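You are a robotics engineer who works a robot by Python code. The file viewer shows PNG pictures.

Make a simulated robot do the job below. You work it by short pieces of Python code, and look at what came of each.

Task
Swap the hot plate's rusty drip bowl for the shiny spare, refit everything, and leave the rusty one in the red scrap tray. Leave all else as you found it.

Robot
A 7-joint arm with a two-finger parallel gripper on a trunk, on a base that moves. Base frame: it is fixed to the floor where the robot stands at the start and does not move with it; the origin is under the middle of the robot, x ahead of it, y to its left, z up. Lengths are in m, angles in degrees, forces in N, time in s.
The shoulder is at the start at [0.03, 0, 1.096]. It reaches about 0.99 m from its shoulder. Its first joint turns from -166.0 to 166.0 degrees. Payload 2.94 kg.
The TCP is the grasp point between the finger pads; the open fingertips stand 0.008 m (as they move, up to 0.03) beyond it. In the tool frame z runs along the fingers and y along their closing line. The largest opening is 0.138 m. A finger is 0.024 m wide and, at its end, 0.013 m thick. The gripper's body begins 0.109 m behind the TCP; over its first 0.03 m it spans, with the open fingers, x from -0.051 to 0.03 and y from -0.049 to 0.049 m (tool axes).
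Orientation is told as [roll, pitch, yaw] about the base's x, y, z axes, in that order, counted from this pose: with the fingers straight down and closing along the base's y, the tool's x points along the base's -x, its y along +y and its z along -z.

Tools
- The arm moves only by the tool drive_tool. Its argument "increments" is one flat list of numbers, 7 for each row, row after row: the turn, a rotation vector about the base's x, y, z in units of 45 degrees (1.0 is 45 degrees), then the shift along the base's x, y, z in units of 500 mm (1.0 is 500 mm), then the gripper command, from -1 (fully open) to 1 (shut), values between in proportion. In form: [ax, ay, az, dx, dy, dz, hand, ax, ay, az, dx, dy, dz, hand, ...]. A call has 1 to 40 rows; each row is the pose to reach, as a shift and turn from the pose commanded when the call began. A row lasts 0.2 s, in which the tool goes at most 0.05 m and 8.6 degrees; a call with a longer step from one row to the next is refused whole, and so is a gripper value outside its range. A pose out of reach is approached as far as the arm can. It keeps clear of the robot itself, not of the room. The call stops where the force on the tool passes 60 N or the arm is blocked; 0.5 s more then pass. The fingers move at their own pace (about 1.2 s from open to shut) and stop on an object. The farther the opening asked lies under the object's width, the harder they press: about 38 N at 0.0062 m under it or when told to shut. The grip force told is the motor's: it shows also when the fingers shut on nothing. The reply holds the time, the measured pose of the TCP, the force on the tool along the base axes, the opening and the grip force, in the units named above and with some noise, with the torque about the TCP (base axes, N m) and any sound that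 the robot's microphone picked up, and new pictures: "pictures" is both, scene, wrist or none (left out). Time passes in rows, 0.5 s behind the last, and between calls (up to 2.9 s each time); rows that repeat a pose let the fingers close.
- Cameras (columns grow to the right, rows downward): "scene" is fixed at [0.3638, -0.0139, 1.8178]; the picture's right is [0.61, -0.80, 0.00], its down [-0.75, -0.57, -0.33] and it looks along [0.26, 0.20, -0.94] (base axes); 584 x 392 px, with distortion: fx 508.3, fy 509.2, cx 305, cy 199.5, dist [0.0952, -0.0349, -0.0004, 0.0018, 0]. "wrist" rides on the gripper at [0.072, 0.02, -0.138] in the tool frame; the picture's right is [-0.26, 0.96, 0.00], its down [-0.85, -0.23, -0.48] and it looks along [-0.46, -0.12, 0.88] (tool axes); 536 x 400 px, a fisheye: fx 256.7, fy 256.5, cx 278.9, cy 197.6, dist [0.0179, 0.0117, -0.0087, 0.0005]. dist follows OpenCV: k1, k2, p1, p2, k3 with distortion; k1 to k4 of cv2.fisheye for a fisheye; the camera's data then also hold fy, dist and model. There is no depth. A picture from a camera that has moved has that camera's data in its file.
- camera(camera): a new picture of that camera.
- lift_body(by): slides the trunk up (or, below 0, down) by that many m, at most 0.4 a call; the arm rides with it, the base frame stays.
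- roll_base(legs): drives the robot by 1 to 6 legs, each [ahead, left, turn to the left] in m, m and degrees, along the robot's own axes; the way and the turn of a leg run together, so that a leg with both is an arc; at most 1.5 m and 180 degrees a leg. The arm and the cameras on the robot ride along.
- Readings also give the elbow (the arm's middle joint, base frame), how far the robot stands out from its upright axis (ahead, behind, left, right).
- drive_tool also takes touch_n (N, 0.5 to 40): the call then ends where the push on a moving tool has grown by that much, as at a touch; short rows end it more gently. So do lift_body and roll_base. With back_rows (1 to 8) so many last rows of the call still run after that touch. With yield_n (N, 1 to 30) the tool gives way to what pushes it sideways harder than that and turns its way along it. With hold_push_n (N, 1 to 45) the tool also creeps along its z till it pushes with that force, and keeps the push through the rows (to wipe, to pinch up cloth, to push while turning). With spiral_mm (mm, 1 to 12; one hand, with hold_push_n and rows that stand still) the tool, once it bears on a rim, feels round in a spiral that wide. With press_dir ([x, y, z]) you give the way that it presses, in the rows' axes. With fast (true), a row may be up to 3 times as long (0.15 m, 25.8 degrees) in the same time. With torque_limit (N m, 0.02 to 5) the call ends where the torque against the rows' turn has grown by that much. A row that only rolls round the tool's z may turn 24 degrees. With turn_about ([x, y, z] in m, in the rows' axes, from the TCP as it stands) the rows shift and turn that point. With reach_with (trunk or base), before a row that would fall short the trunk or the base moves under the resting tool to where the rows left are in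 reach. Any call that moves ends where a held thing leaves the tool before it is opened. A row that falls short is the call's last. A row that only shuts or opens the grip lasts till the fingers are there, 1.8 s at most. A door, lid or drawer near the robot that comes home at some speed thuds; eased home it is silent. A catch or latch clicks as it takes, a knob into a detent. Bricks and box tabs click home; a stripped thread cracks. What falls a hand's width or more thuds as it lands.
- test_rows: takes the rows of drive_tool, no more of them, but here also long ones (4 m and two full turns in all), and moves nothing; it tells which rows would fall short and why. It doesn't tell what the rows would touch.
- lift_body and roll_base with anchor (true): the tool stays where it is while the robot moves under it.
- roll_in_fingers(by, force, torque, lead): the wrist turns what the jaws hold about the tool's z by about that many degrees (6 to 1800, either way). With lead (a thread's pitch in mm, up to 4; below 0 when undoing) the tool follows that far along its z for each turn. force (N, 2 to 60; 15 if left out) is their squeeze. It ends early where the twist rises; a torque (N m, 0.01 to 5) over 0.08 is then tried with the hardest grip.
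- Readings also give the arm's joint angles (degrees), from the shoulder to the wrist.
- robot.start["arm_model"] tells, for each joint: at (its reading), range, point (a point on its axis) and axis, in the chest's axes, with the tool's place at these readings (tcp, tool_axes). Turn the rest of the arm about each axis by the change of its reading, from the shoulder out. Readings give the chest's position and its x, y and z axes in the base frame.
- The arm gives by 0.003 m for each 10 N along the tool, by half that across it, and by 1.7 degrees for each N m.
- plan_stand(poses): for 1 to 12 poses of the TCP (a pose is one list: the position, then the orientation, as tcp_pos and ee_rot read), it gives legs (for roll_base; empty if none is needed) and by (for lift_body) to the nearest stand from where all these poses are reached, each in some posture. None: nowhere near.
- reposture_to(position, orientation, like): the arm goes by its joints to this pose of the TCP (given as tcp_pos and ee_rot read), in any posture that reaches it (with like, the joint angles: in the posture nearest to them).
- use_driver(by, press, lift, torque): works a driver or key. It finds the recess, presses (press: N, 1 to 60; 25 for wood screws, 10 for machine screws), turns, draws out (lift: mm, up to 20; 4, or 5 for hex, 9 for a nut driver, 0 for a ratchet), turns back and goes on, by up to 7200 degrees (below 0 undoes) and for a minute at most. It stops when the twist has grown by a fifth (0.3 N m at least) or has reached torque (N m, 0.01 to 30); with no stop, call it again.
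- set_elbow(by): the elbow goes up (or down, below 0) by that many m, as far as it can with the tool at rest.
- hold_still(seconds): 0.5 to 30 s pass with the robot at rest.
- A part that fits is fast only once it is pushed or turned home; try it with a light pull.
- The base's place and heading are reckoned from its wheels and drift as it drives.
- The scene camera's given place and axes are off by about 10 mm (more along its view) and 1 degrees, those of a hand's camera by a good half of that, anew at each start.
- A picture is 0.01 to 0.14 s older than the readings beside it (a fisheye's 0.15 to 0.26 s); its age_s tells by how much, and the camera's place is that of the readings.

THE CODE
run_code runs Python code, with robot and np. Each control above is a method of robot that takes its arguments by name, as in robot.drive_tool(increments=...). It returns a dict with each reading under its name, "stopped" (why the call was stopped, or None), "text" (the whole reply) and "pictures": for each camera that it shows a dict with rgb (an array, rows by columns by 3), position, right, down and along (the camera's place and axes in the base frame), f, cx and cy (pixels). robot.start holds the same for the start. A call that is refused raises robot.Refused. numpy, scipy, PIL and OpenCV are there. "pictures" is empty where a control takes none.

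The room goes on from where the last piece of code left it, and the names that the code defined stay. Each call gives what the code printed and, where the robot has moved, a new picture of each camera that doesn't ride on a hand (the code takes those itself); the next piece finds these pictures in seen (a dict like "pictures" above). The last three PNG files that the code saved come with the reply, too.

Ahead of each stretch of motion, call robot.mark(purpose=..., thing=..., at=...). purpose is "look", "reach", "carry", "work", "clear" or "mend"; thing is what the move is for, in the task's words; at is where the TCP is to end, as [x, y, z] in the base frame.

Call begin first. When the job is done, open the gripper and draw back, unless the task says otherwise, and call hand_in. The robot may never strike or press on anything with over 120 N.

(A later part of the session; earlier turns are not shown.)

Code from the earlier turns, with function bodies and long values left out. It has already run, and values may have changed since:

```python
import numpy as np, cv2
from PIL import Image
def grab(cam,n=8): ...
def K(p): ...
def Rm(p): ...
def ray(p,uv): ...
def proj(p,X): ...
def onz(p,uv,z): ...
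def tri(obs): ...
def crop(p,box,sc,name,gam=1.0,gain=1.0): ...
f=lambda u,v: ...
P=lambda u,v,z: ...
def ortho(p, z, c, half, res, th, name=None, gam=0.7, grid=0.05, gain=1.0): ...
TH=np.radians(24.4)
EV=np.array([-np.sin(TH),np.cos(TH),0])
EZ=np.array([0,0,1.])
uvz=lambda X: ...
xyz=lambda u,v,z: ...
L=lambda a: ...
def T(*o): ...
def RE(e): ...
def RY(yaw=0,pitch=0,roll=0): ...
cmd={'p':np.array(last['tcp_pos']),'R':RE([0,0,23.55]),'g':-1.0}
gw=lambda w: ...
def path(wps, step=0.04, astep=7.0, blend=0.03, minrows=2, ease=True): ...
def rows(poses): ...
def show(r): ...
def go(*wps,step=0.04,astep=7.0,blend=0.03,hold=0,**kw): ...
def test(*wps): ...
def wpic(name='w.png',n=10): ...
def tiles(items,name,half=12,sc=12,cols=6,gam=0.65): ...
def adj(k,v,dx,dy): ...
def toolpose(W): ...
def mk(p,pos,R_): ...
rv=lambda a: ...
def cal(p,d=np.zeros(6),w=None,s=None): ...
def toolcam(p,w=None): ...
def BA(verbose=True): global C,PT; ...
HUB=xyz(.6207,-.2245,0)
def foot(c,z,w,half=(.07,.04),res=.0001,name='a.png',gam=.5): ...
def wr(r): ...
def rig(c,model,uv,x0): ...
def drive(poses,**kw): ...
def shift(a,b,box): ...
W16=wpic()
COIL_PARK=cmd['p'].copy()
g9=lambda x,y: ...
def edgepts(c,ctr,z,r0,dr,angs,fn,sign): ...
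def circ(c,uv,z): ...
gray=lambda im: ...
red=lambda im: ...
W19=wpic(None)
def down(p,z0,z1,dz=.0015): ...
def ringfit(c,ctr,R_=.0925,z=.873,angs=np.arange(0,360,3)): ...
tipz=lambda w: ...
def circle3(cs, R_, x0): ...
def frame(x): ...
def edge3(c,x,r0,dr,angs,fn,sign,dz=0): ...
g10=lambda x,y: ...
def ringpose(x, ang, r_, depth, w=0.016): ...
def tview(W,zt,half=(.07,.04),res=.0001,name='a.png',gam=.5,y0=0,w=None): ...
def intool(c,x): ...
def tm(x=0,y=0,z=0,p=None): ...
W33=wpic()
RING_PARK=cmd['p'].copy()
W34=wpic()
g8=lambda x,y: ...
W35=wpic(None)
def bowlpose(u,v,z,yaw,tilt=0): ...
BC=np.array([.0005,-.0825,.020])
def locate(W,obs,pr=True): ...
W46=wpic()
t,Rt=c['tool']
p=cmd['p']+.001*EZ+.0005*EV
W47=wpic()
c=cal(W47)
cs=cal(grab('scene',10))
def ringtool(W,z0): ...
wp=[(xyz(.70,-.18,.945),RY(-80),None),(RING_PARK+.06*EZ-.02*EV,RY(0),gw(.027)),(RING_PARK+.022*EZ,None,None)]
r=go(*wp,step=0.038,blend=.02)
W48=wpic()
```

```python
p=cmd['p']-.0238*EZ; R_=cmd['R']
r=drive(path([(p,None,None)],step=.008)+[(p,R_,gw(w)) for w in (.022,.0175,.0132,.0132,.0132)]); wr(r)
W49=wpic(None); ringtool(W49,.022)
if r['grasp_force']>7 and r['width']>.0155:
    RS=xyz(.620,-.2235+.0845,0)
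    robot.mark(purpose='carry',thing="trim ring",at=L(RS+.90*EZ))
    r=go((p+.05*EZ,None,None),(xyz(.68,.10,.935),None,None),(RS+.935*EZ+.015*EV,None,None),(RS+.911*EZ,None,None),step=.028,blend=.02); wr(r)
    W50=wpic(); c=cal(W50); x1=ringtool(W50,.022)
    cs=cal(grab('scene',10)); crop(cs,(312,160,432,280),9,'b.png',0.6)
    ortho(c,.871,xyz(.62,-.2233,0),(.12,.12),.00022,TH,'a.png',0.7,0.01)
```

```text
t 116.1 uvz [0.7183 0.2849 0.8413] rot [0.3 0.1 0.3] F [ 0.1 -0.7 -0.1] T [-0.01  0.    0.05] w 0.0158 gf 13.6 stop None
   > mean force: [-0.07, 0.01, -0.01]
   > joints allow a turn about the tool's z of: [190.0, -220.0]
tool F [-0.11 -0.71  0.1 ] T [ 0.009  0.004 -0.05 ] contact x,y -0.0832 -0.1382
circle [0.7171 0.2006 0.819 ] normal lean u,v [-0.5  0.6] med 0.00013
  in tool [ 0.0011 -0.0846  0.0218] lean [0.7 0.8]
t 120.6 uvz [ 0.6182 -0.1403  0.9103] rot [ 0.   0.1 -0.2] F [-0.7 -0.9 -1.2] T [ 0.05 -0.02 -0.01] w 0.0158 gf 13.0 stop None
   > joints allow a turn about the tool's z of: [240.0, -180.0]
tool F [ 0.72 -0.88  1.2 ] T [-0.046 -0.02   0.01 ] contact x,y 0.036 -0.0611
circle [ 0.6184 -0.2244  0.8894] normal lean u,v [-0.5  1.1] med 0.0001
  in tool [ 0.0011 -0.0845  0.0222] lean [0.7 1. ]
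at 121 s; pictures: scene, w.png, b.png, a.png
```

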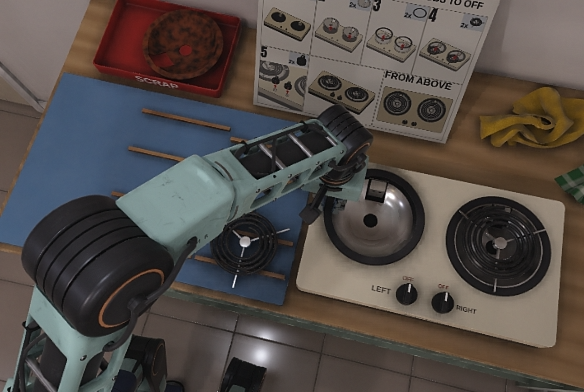

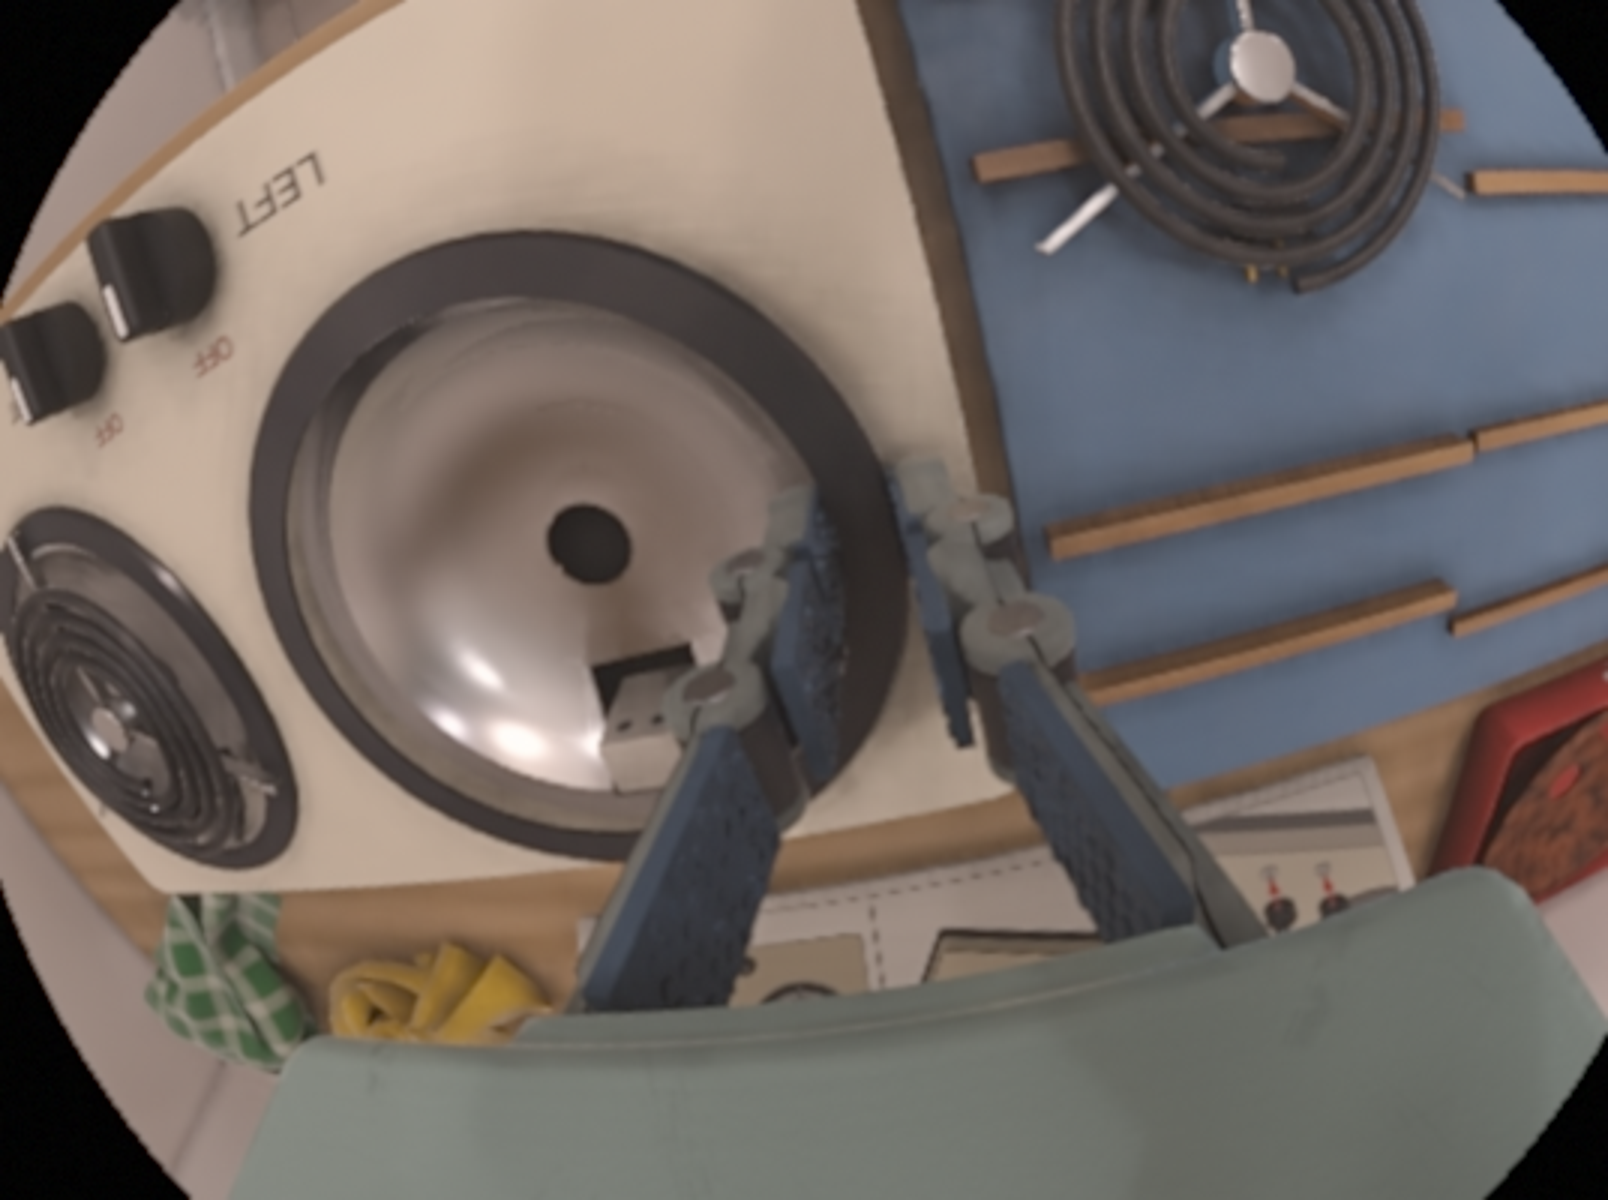

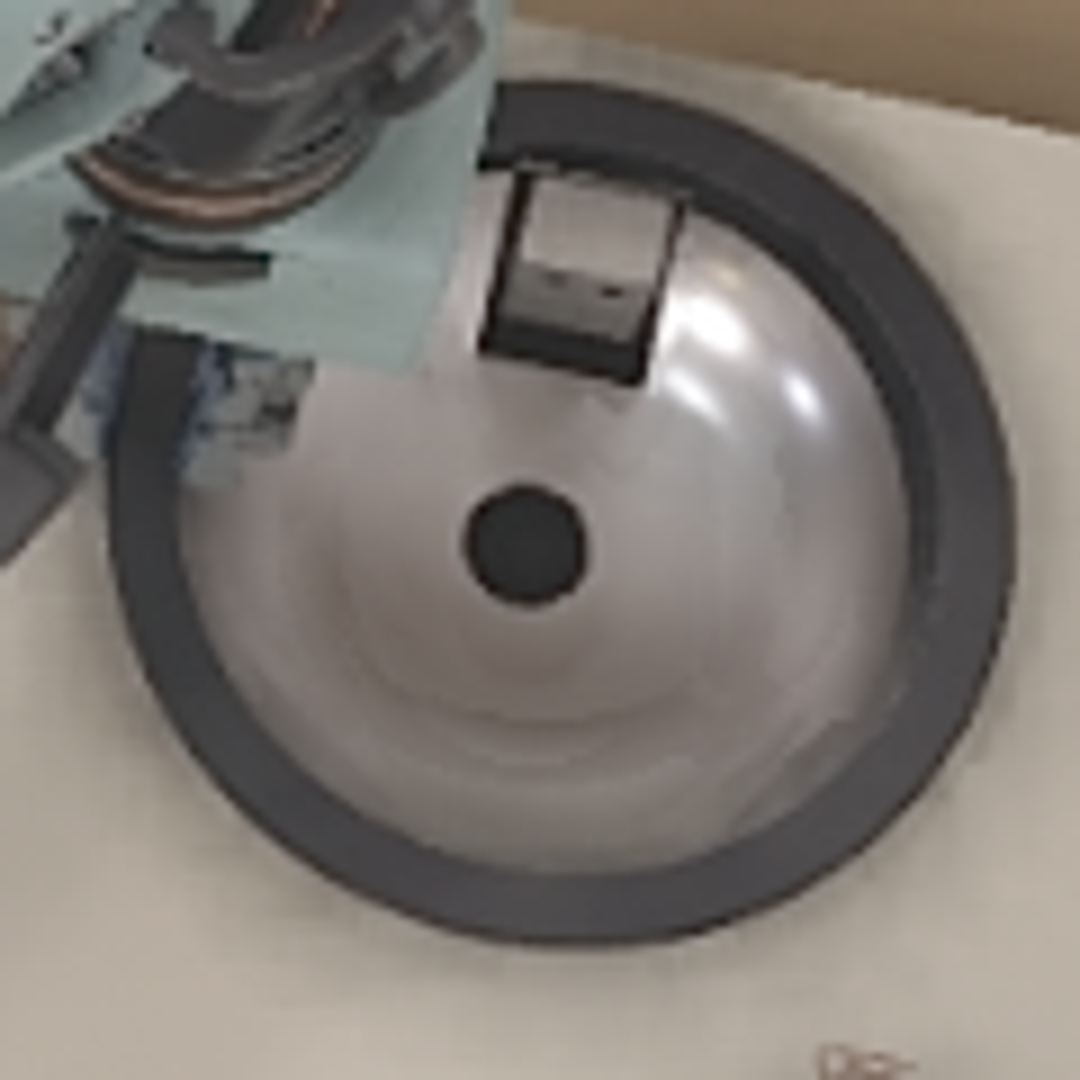

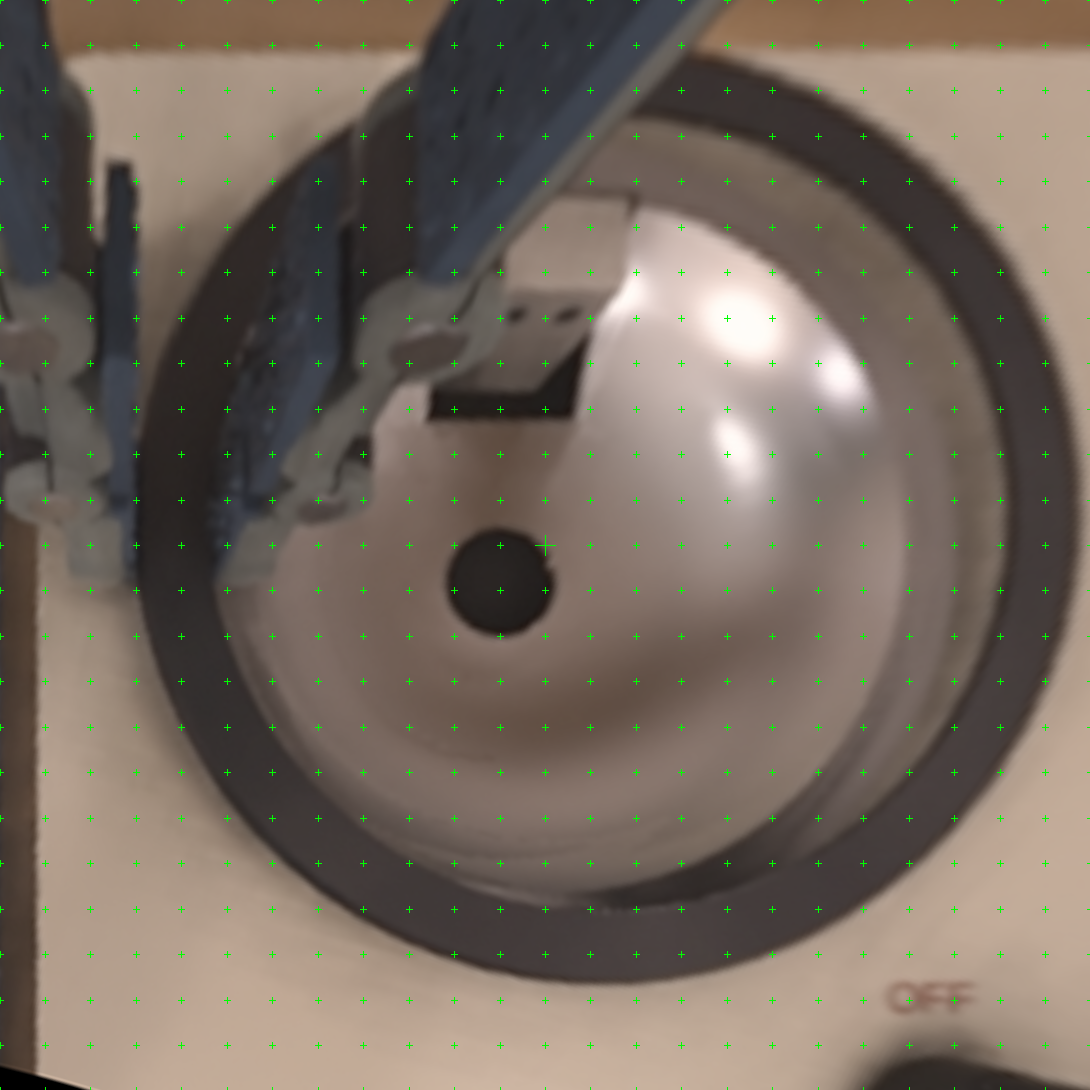

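```python
A=np.r_[-250:10:3]
def sring(cs,z): return circ(cs,edgepts(cs,HUB,z,.094,.008,A,gray,1),z)
q0=sring(C['S0'],.8735); q1=sring(cs,.888); print(q0,q1)
hb=uvz(onz(c,f(589,544),.847))[0]; print('hole by wrist',hb,'ring',uvz(x1[:3]),'hole by scene',uvz(onz(cs,g9(526,545),.847)))
d=0.5*((q0[0]-q1[0])+(hb-uvz(x1[:3]))); d[2]=0; print(d)
if np.abs(d).max()<.004:
    p=cmd['p']+xyz(*d)
    r=drive(down(p,.909,.905,.002)+down(p,.9035,.896,.0015),touch_n=2); wr(r)
    W51=wpic(); c=cal(W51); x1=ringtool(W51,.022)
    cs=cal(grab('scene',10)); crop(cs,(312,160,432,280),9,'b.png',0.6); print(sring(cs,cmd['p'][2]-.0225))
```

```text
(array([ 0.6197, -0.2231,  0.8735]), np.float64(0.0937), 0.00015, 87) (array([ 0.6182, -0.2252,  0.888 ]), np.float64(0.0937), 0.00019, 87)
hole by wrist [ 0.62   -0.2249  0.847 ] ring [ 0.6184 -0.2244  0.8894] hole by scene [[ 0.6202 -0.2233  0.847 ]]
[0.00155 0.0008  0.     ]
t 122.6 uvz [ 0.6211 -0.1368  0.9008] rot [ 0.   0.1 -0.1] F [ 0.5 -0.3  0.3] T [ 0.04 -0.01  0.02] w 0.0158 gf 13.0 stop stopped in row 8: the force on the tool changed by as much as was asked; the commanded pose now lies on the row's line, as far along as the tool got
   > joints allow a turn about the tool's z of: [240.0, -180.0]
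   > stopped in row 8: the force on the tool changed by as much as was asked; the commanded pose now lies on the row's line, as far along as the tool got
tool F [-0.51 -0.34 -0.3 ] T [-0.041 -0.007 -0.02 ] contact x,y 0.0285 0.1701
circle [ 0.6217 -0.2213  0.8782] normal lean u,v [-0.5  1. ] med 0.0001
  in tool [ 0.0011 -0.0845  0.0221] lean [0.7 0.9]
(array([ 0.6213, -0.2229,  0.8783]), np.float64(0.0938), 0.00018, 87)
at 123 s; pictures: scene, w.png, b.png
```

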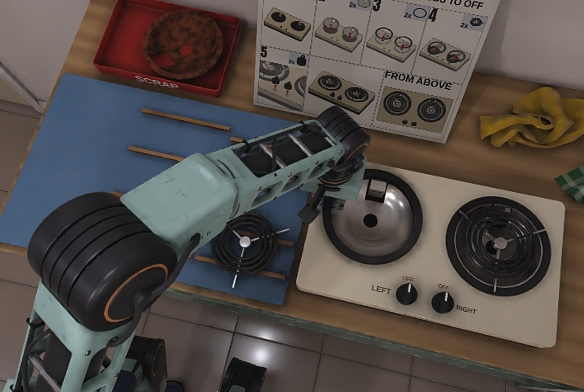

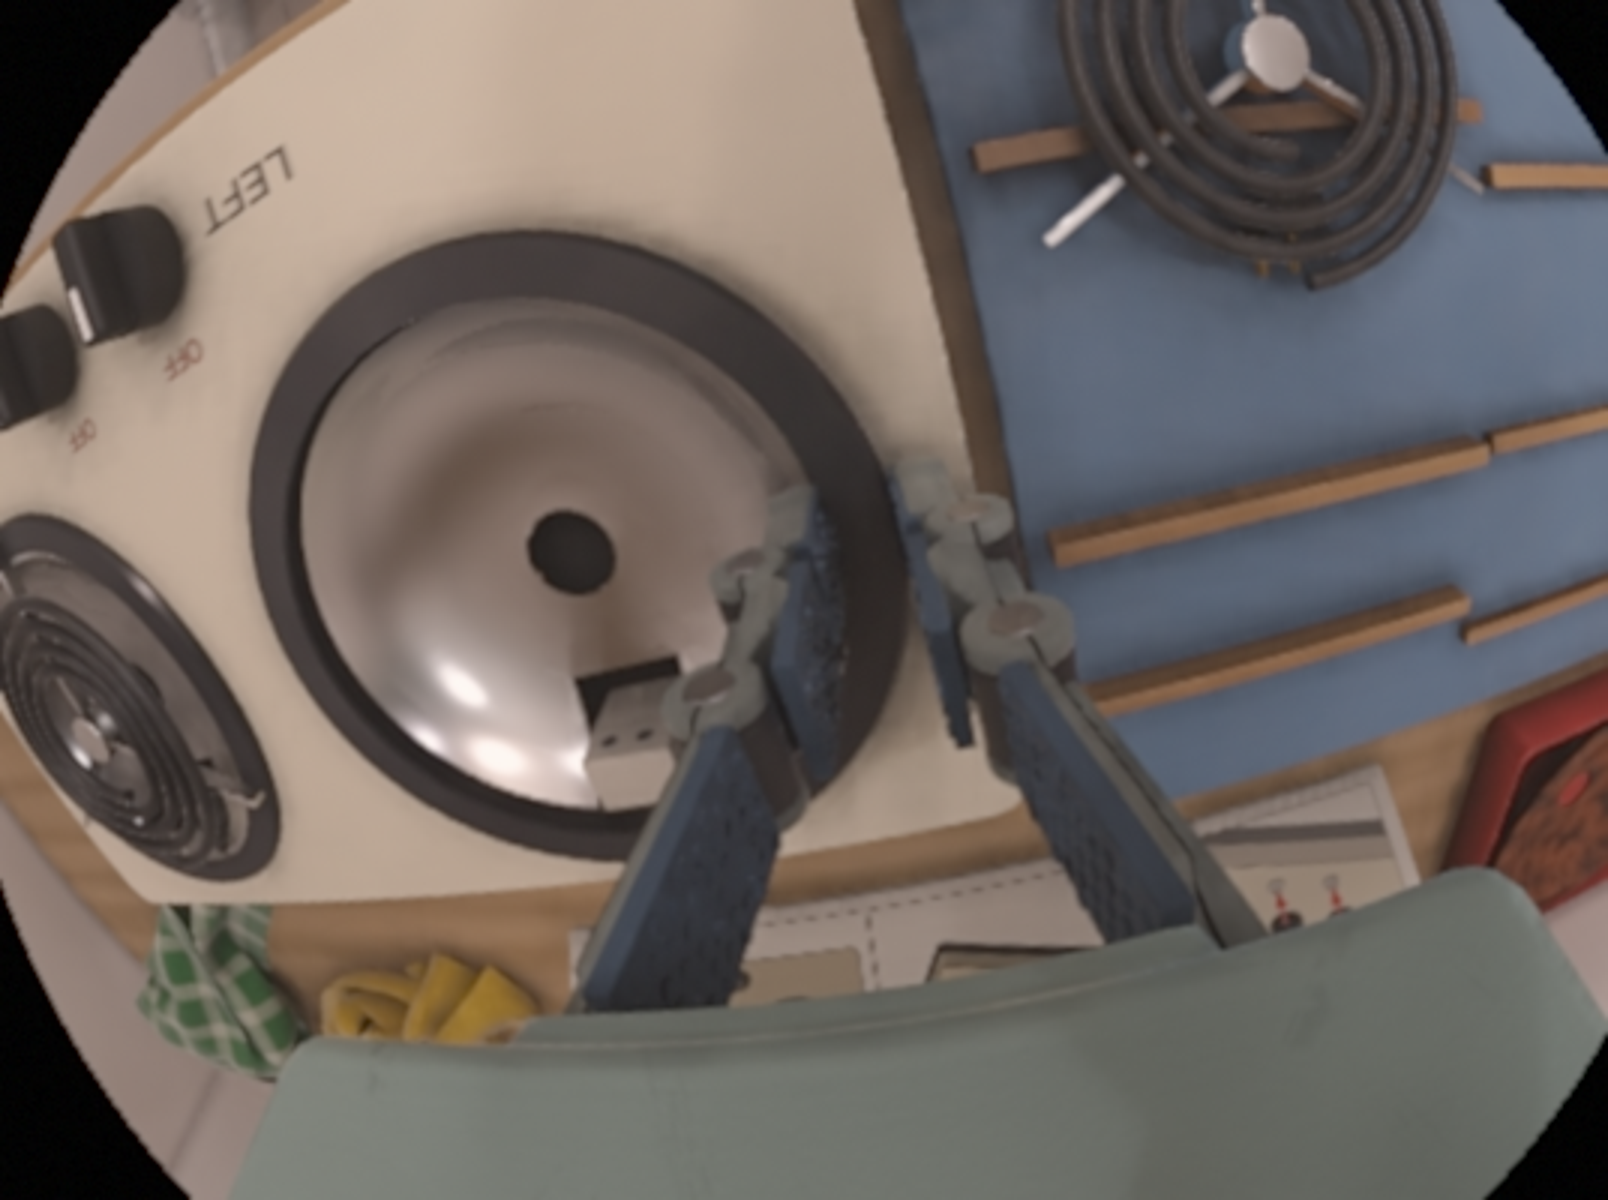

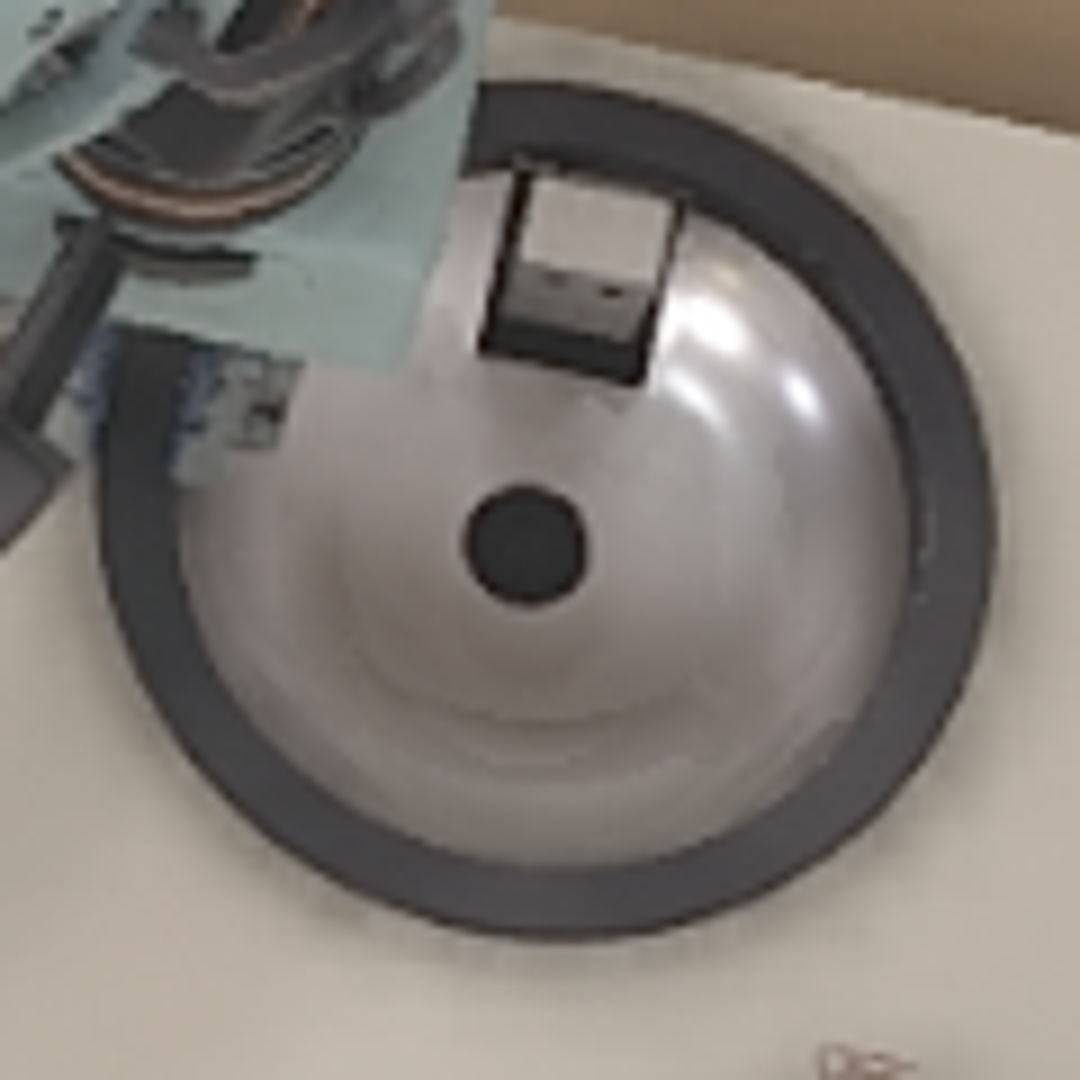

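```python
p=cmd['p']+xyz(-.0025,-.0004,.0005)
r=drive([(p,cmd['R'],cmd['g'])]*1)
cs=cal(grab('scene',6)); q=sring(cs,p[2]-.0225); print(q)
if np.abs(q[0][:2]-q0[0][:2]).max()<.0015:
    robot.mark(purpose='clear',thing="trim ring",at=L(p+.03*EZ))
    r=drive([(p,cmd['R'],gw(.023))]*2+[(p+z*EZ,cmd['R'],gw(.023)) for z in (.004,.012,.022,.03)])
    W52=wpic(); x1=ringtool(W52,.057)
    cs=cal(grab('scene',10)); crop(cs,(312,160,432,280),9,'b.png',0.6); print(sring(cs,.8735))
```

```text
t 123.0 uvz [ 0.621  -0.1363  0.9006] rot [ 0.   0.1 -0.1] F [ 0.   0.8 -0.9] T [0.03 0.02 0.02] w 0.0158 gf 12.4 stop None
   > joints allow a turn about the tool's z of: [240.0, -180.0]
(array([ 0.6207, -0.2227,  0.8788]), np.float64(0.0937), 0.00019, 87)
t 124.8 uvz [ 0.6195 -0.1376  0.932 ] rot [ 0.1 -0.1  0.1] F [-0.7 -0.   0. ] T [0.04 0.02 0.01] w 0.0232 gf 0.1 stop None
   > joints allow a turn about the tool's z of: [240.0, -180.0]
circle [ 0.6213 -0.223   0.8781] normal lean u,v [-0.1  0.7] med 0.0001
  in tool [-0.0015 -0.0848  0.0551] lean [-0.1  0.6]
(array([ 0.6204, -0.2231,  0.8735]), np.float64(0.0936), 0.0002, 87)
at 125 s; pictures: scene, w.png, b.png
```

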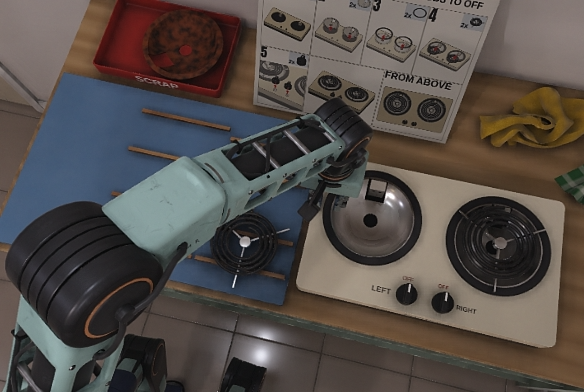

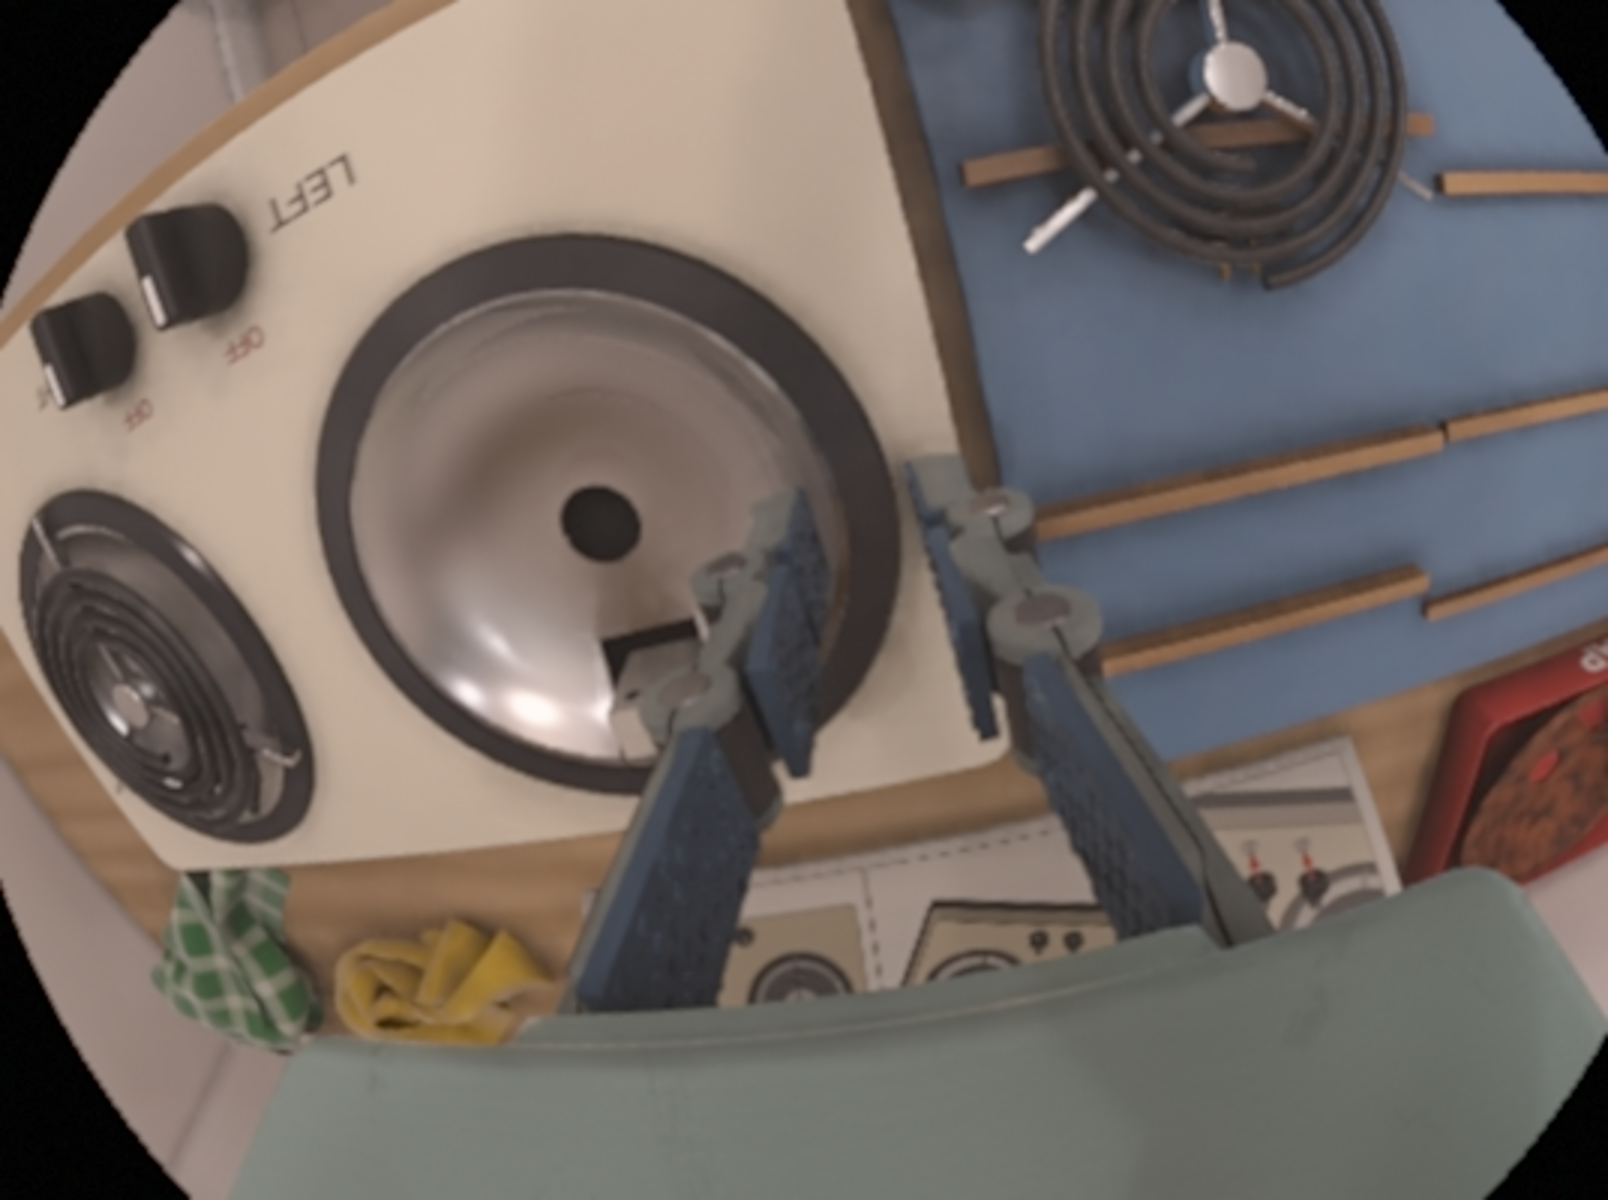

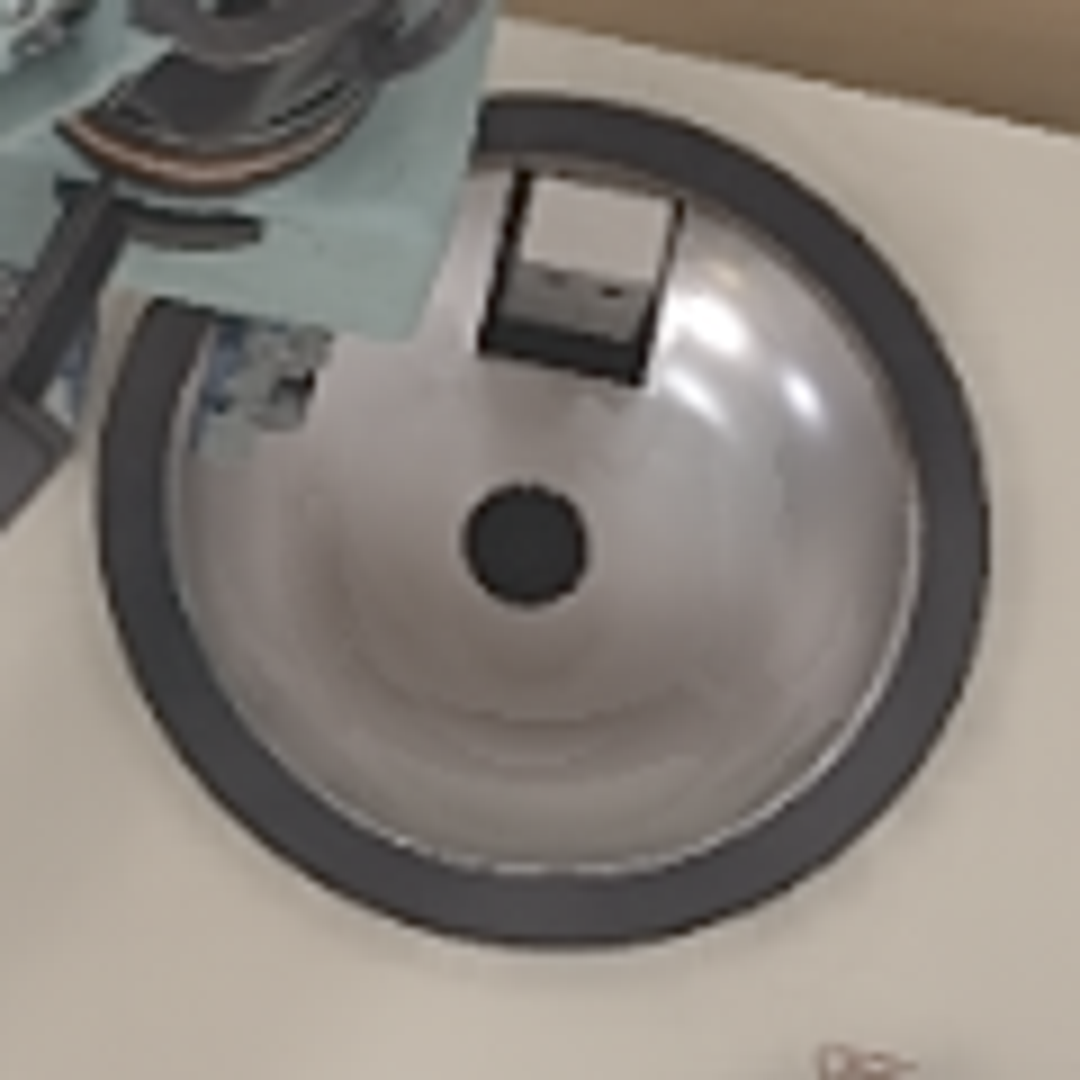

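```python
robot.mark(purpose='reach',thing="hot plate's left coil",at=L(COIL_PARK))
r=go((xyz(.60,-.11,.937),RY(12),gw(.07)),(COIL_PARK+.075*EZ,RY(60),-1.0),(COIL_PARK+.022*EZ,None,None),step=.025,blend=.02)
W53=wpic(); c=cal(W53); print(uvz(c['tool'][0]))
a=tview(W53,.0205,half=(.095,.03),res=.00011,name=None); b=tview(W19,-.0015,half=(.095,.03),res=.00011,name=None)
Image.fromarray(np.vstack([a,b])).save('a.png')
S7=cal(grab('scene',12)); crop(S7,(312,160,432,280),9,'b.png',0.6); A=np.r_[0:360:3]; print(sring(S7,.8735),sring(C['S0'],.8735))
```

```text
t 128.0 uvz [0.5265 0.0023 0.8535] rot [ 0.   0.1 59.9] F [ 0.6 -0.5  0.7] T [-0.01 -0.03  0.02] w 0.138 gf 0.1 stop None
   > joints allow a turn about the tool's z of: [310.0, -150.0]
[0.5286 0.0029 0.8536]
(array([ 0.6205, -0.223 ,  0.8735]), np.float64(0.0936), 0.00018, 120) (array([ 0.6197, -0.2231,  0.8735]), np.float64(0.0937), 0.00018, 120)
at 128 s; pictures: scene, w.png, a.png, b.png
```

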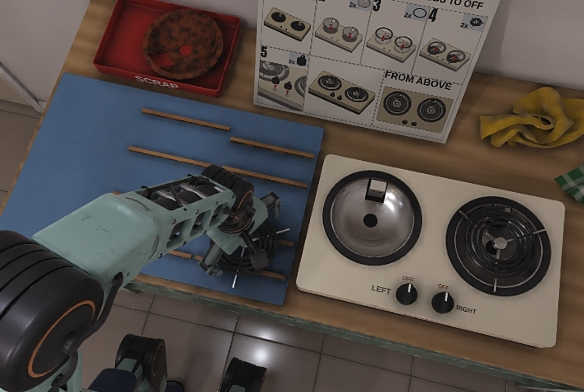

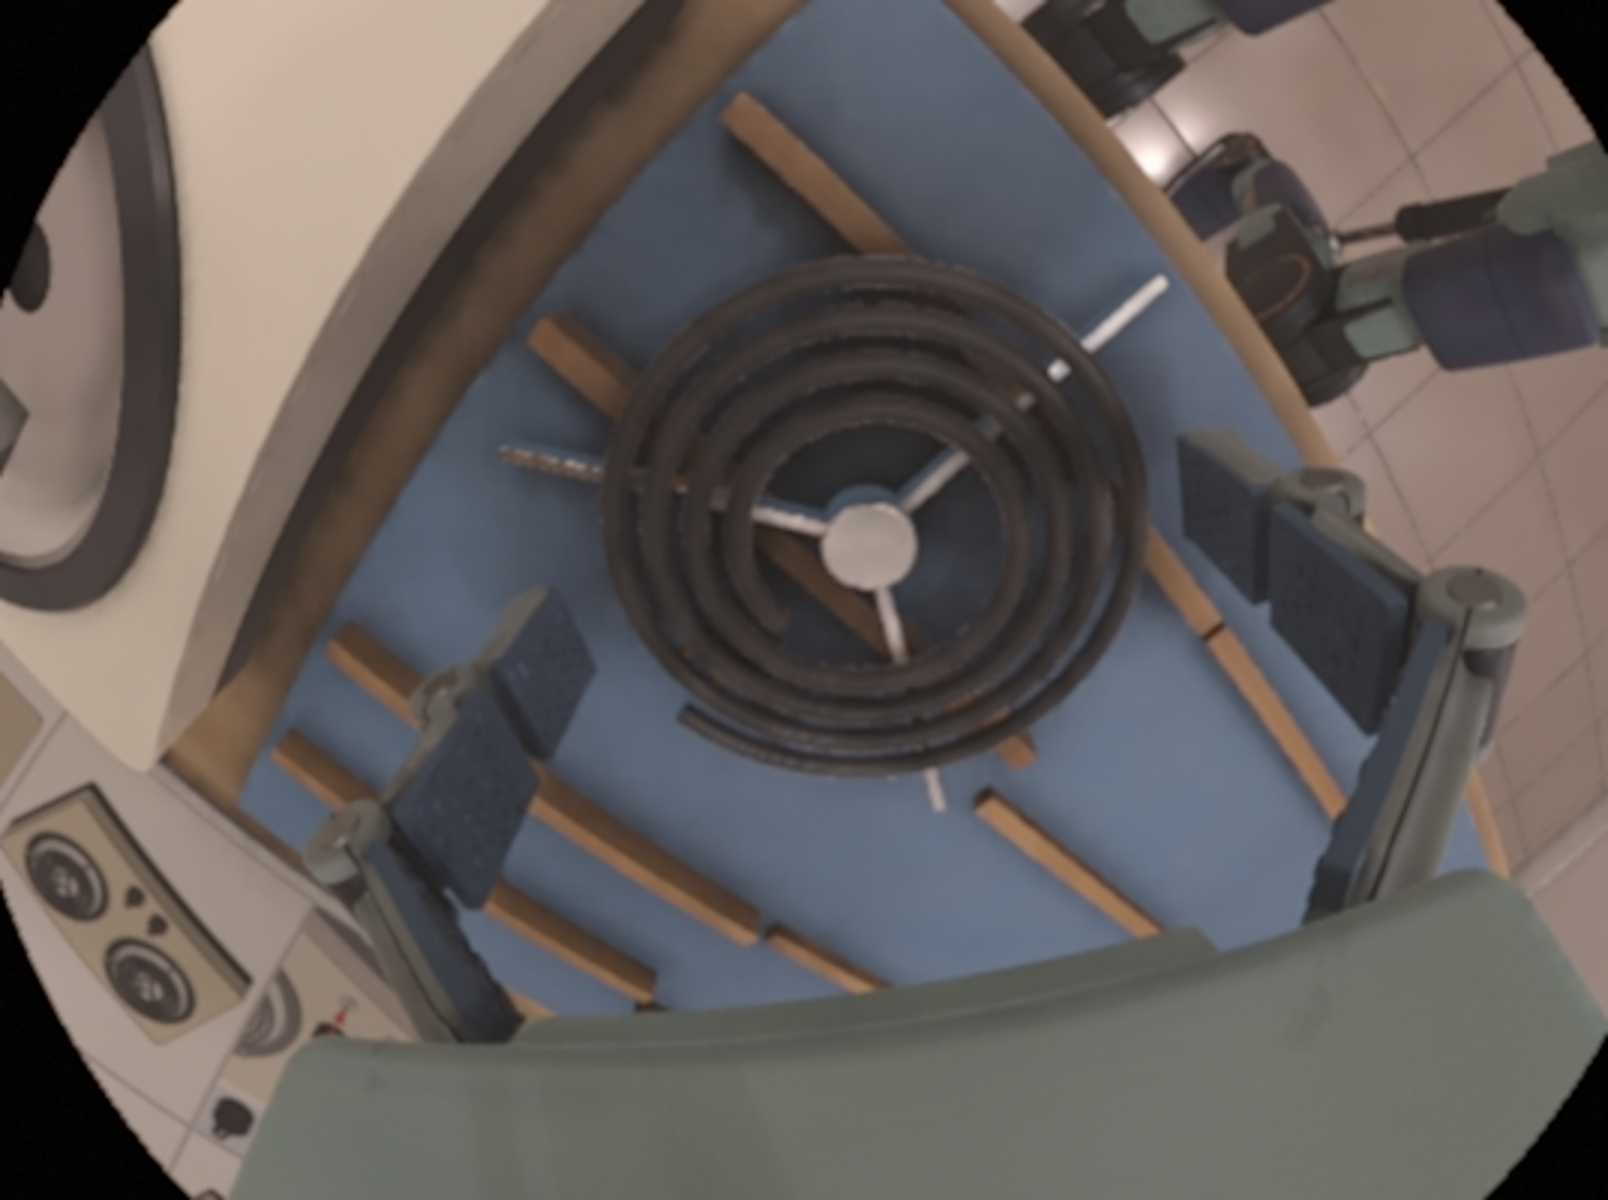

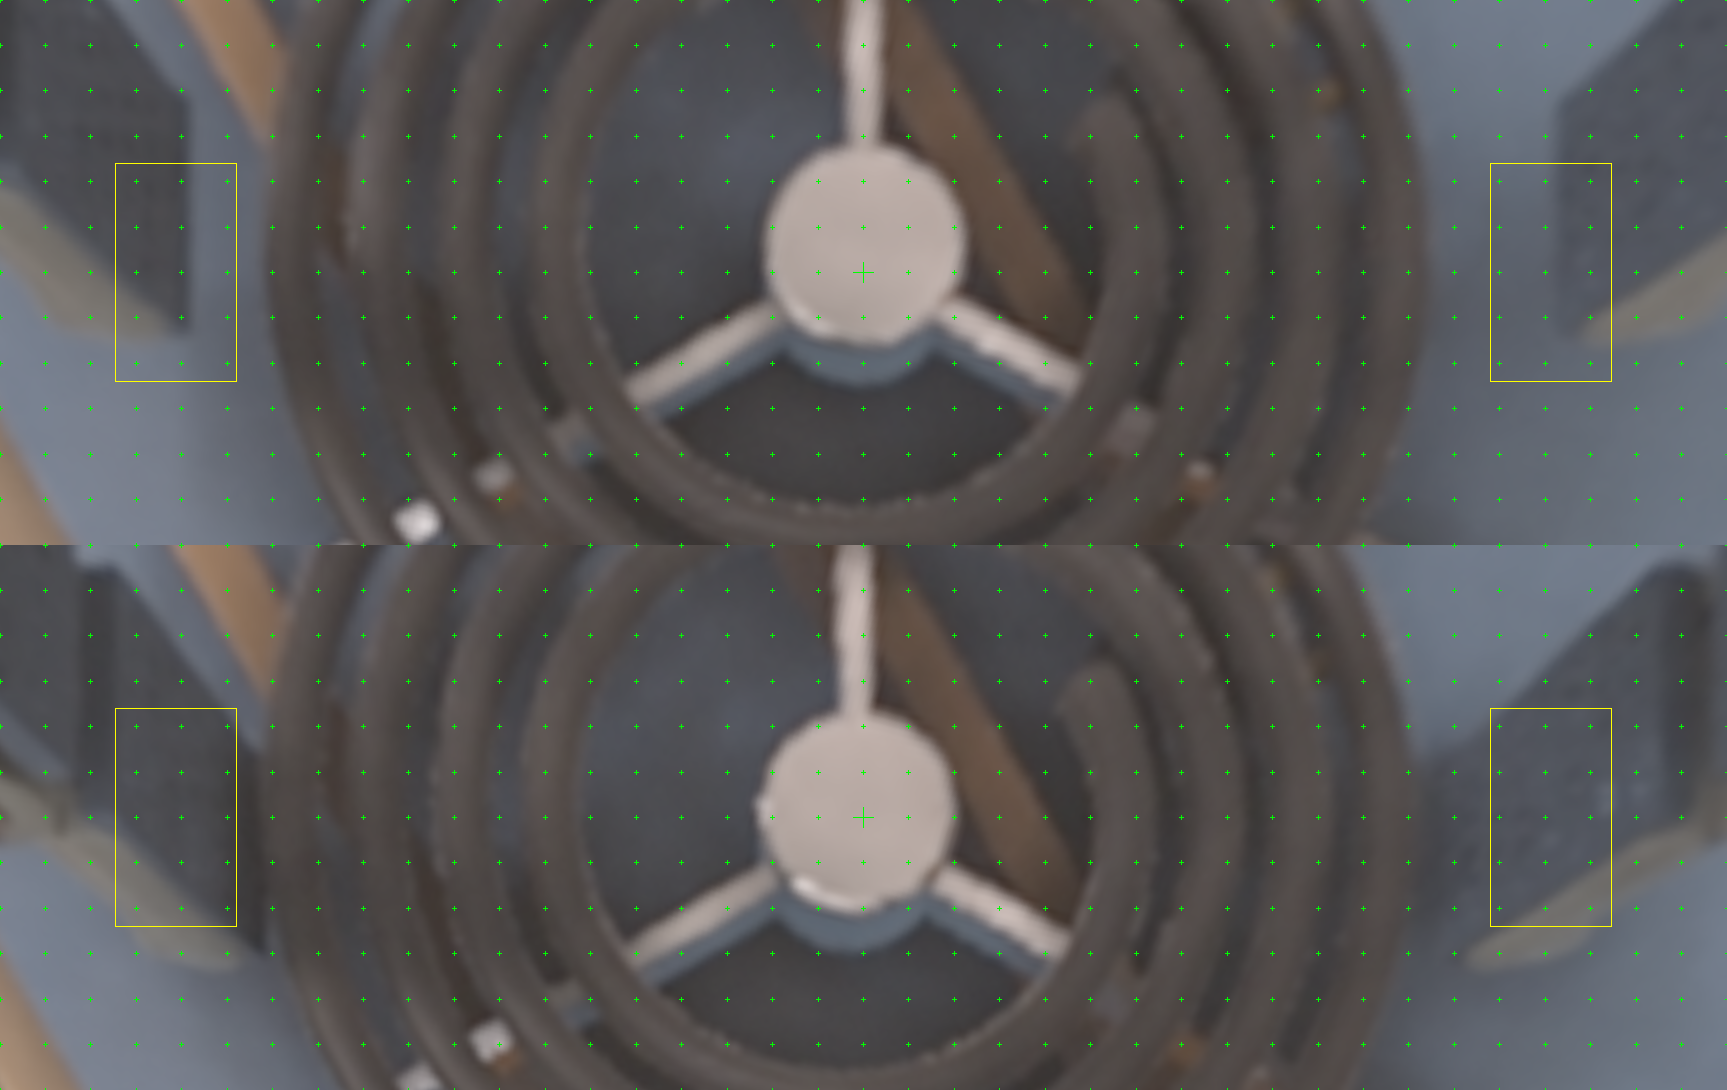

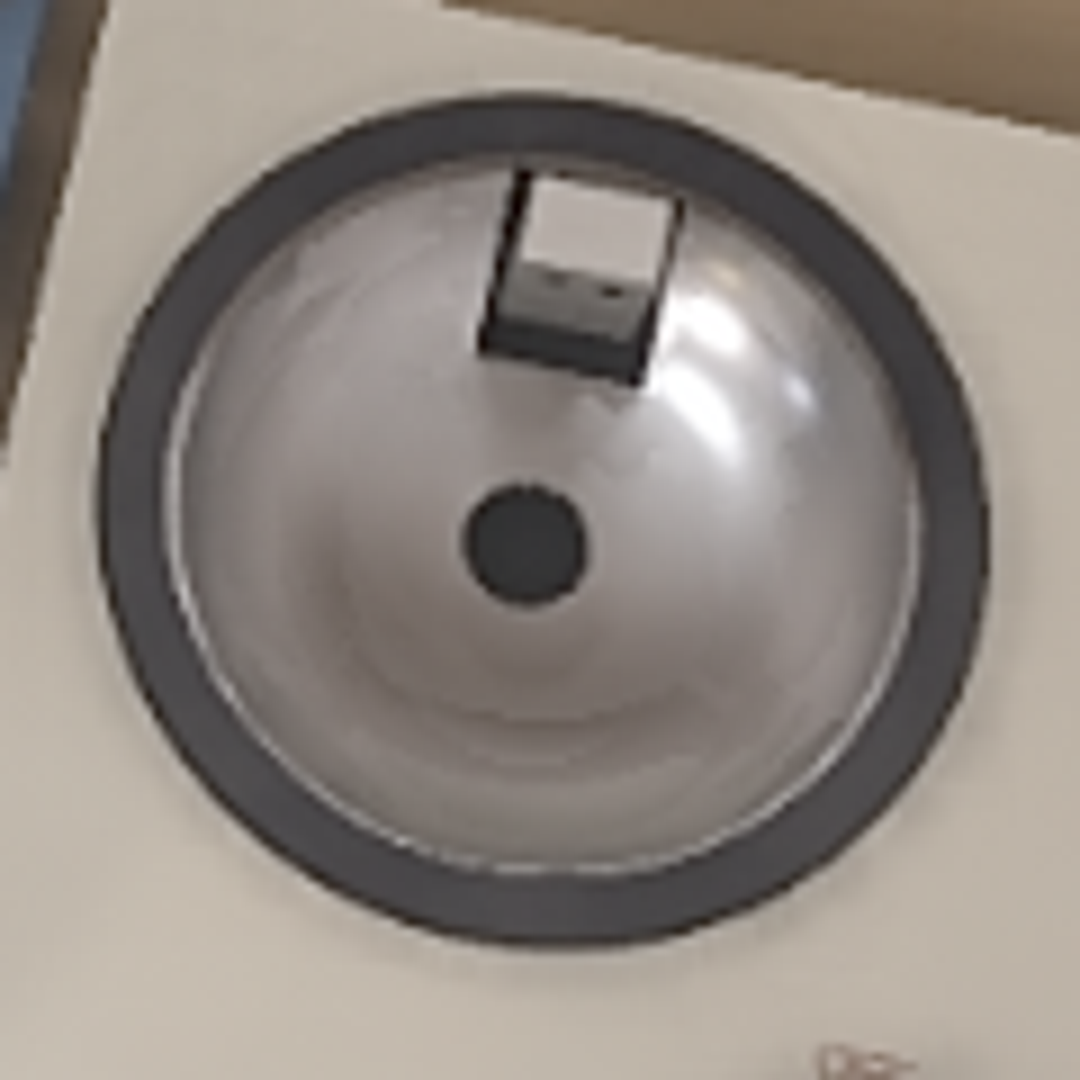

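```python
R_=cmd['R']; g=-1.0
r=drive([(tm(-min(z/2,.0018),0,z),R_,g) for z in (.004,.007,.009,.011,.013,.0155,.018,.0208)],touch_n=2.2); wr(r)
if not r['stopped']:
    r=drive([(cmd['p'],R_,gw(.115))]*2); wr(r)
W54=wpic()
a=tview(W54,-.0015,half=(.1,.03),res=.00012,name=None); b=tview(W16,-.0015,half=(.1,.03),res=.00012,name=None)
Image.fromarray(np.vstack([a,b])).save('a.png')
```

```text
t 129.9 uvz [0.5284 0.007  0.8338] rot [ 0.   0.1 59.9] F [0.4 0.6 0.7] T [0.   0.03 0.  ] w 0.138 gf 0.0 stop None
   > joints allow a turn about the tool's z of: [310.0, -150.0]
tool F [-0.71 -0.03 -0.7 ] T [-0.029  0.013 -0.   ] contact x,y 0.0501 0.0425
t 131.1 uvz [0.5287 0.0058 0.834 ] rot [-0.1  0.1 59.9] F [-0.4  0.3  4. ] T [-0.09 -0.08  0.  ] w 0.136 gf 37.6 stop None
   > mean force: [0.35, 0.45, 1.53]
   > joints allow a turn about the tool's z of: [310.0, -150.0]
tool F [-0.04  0.5  -4.  ] T [0.114 0.039 0.   ] contact x,y 0.01 -0.0325
at 131 s; pictures: scene, w.png, a.png
```

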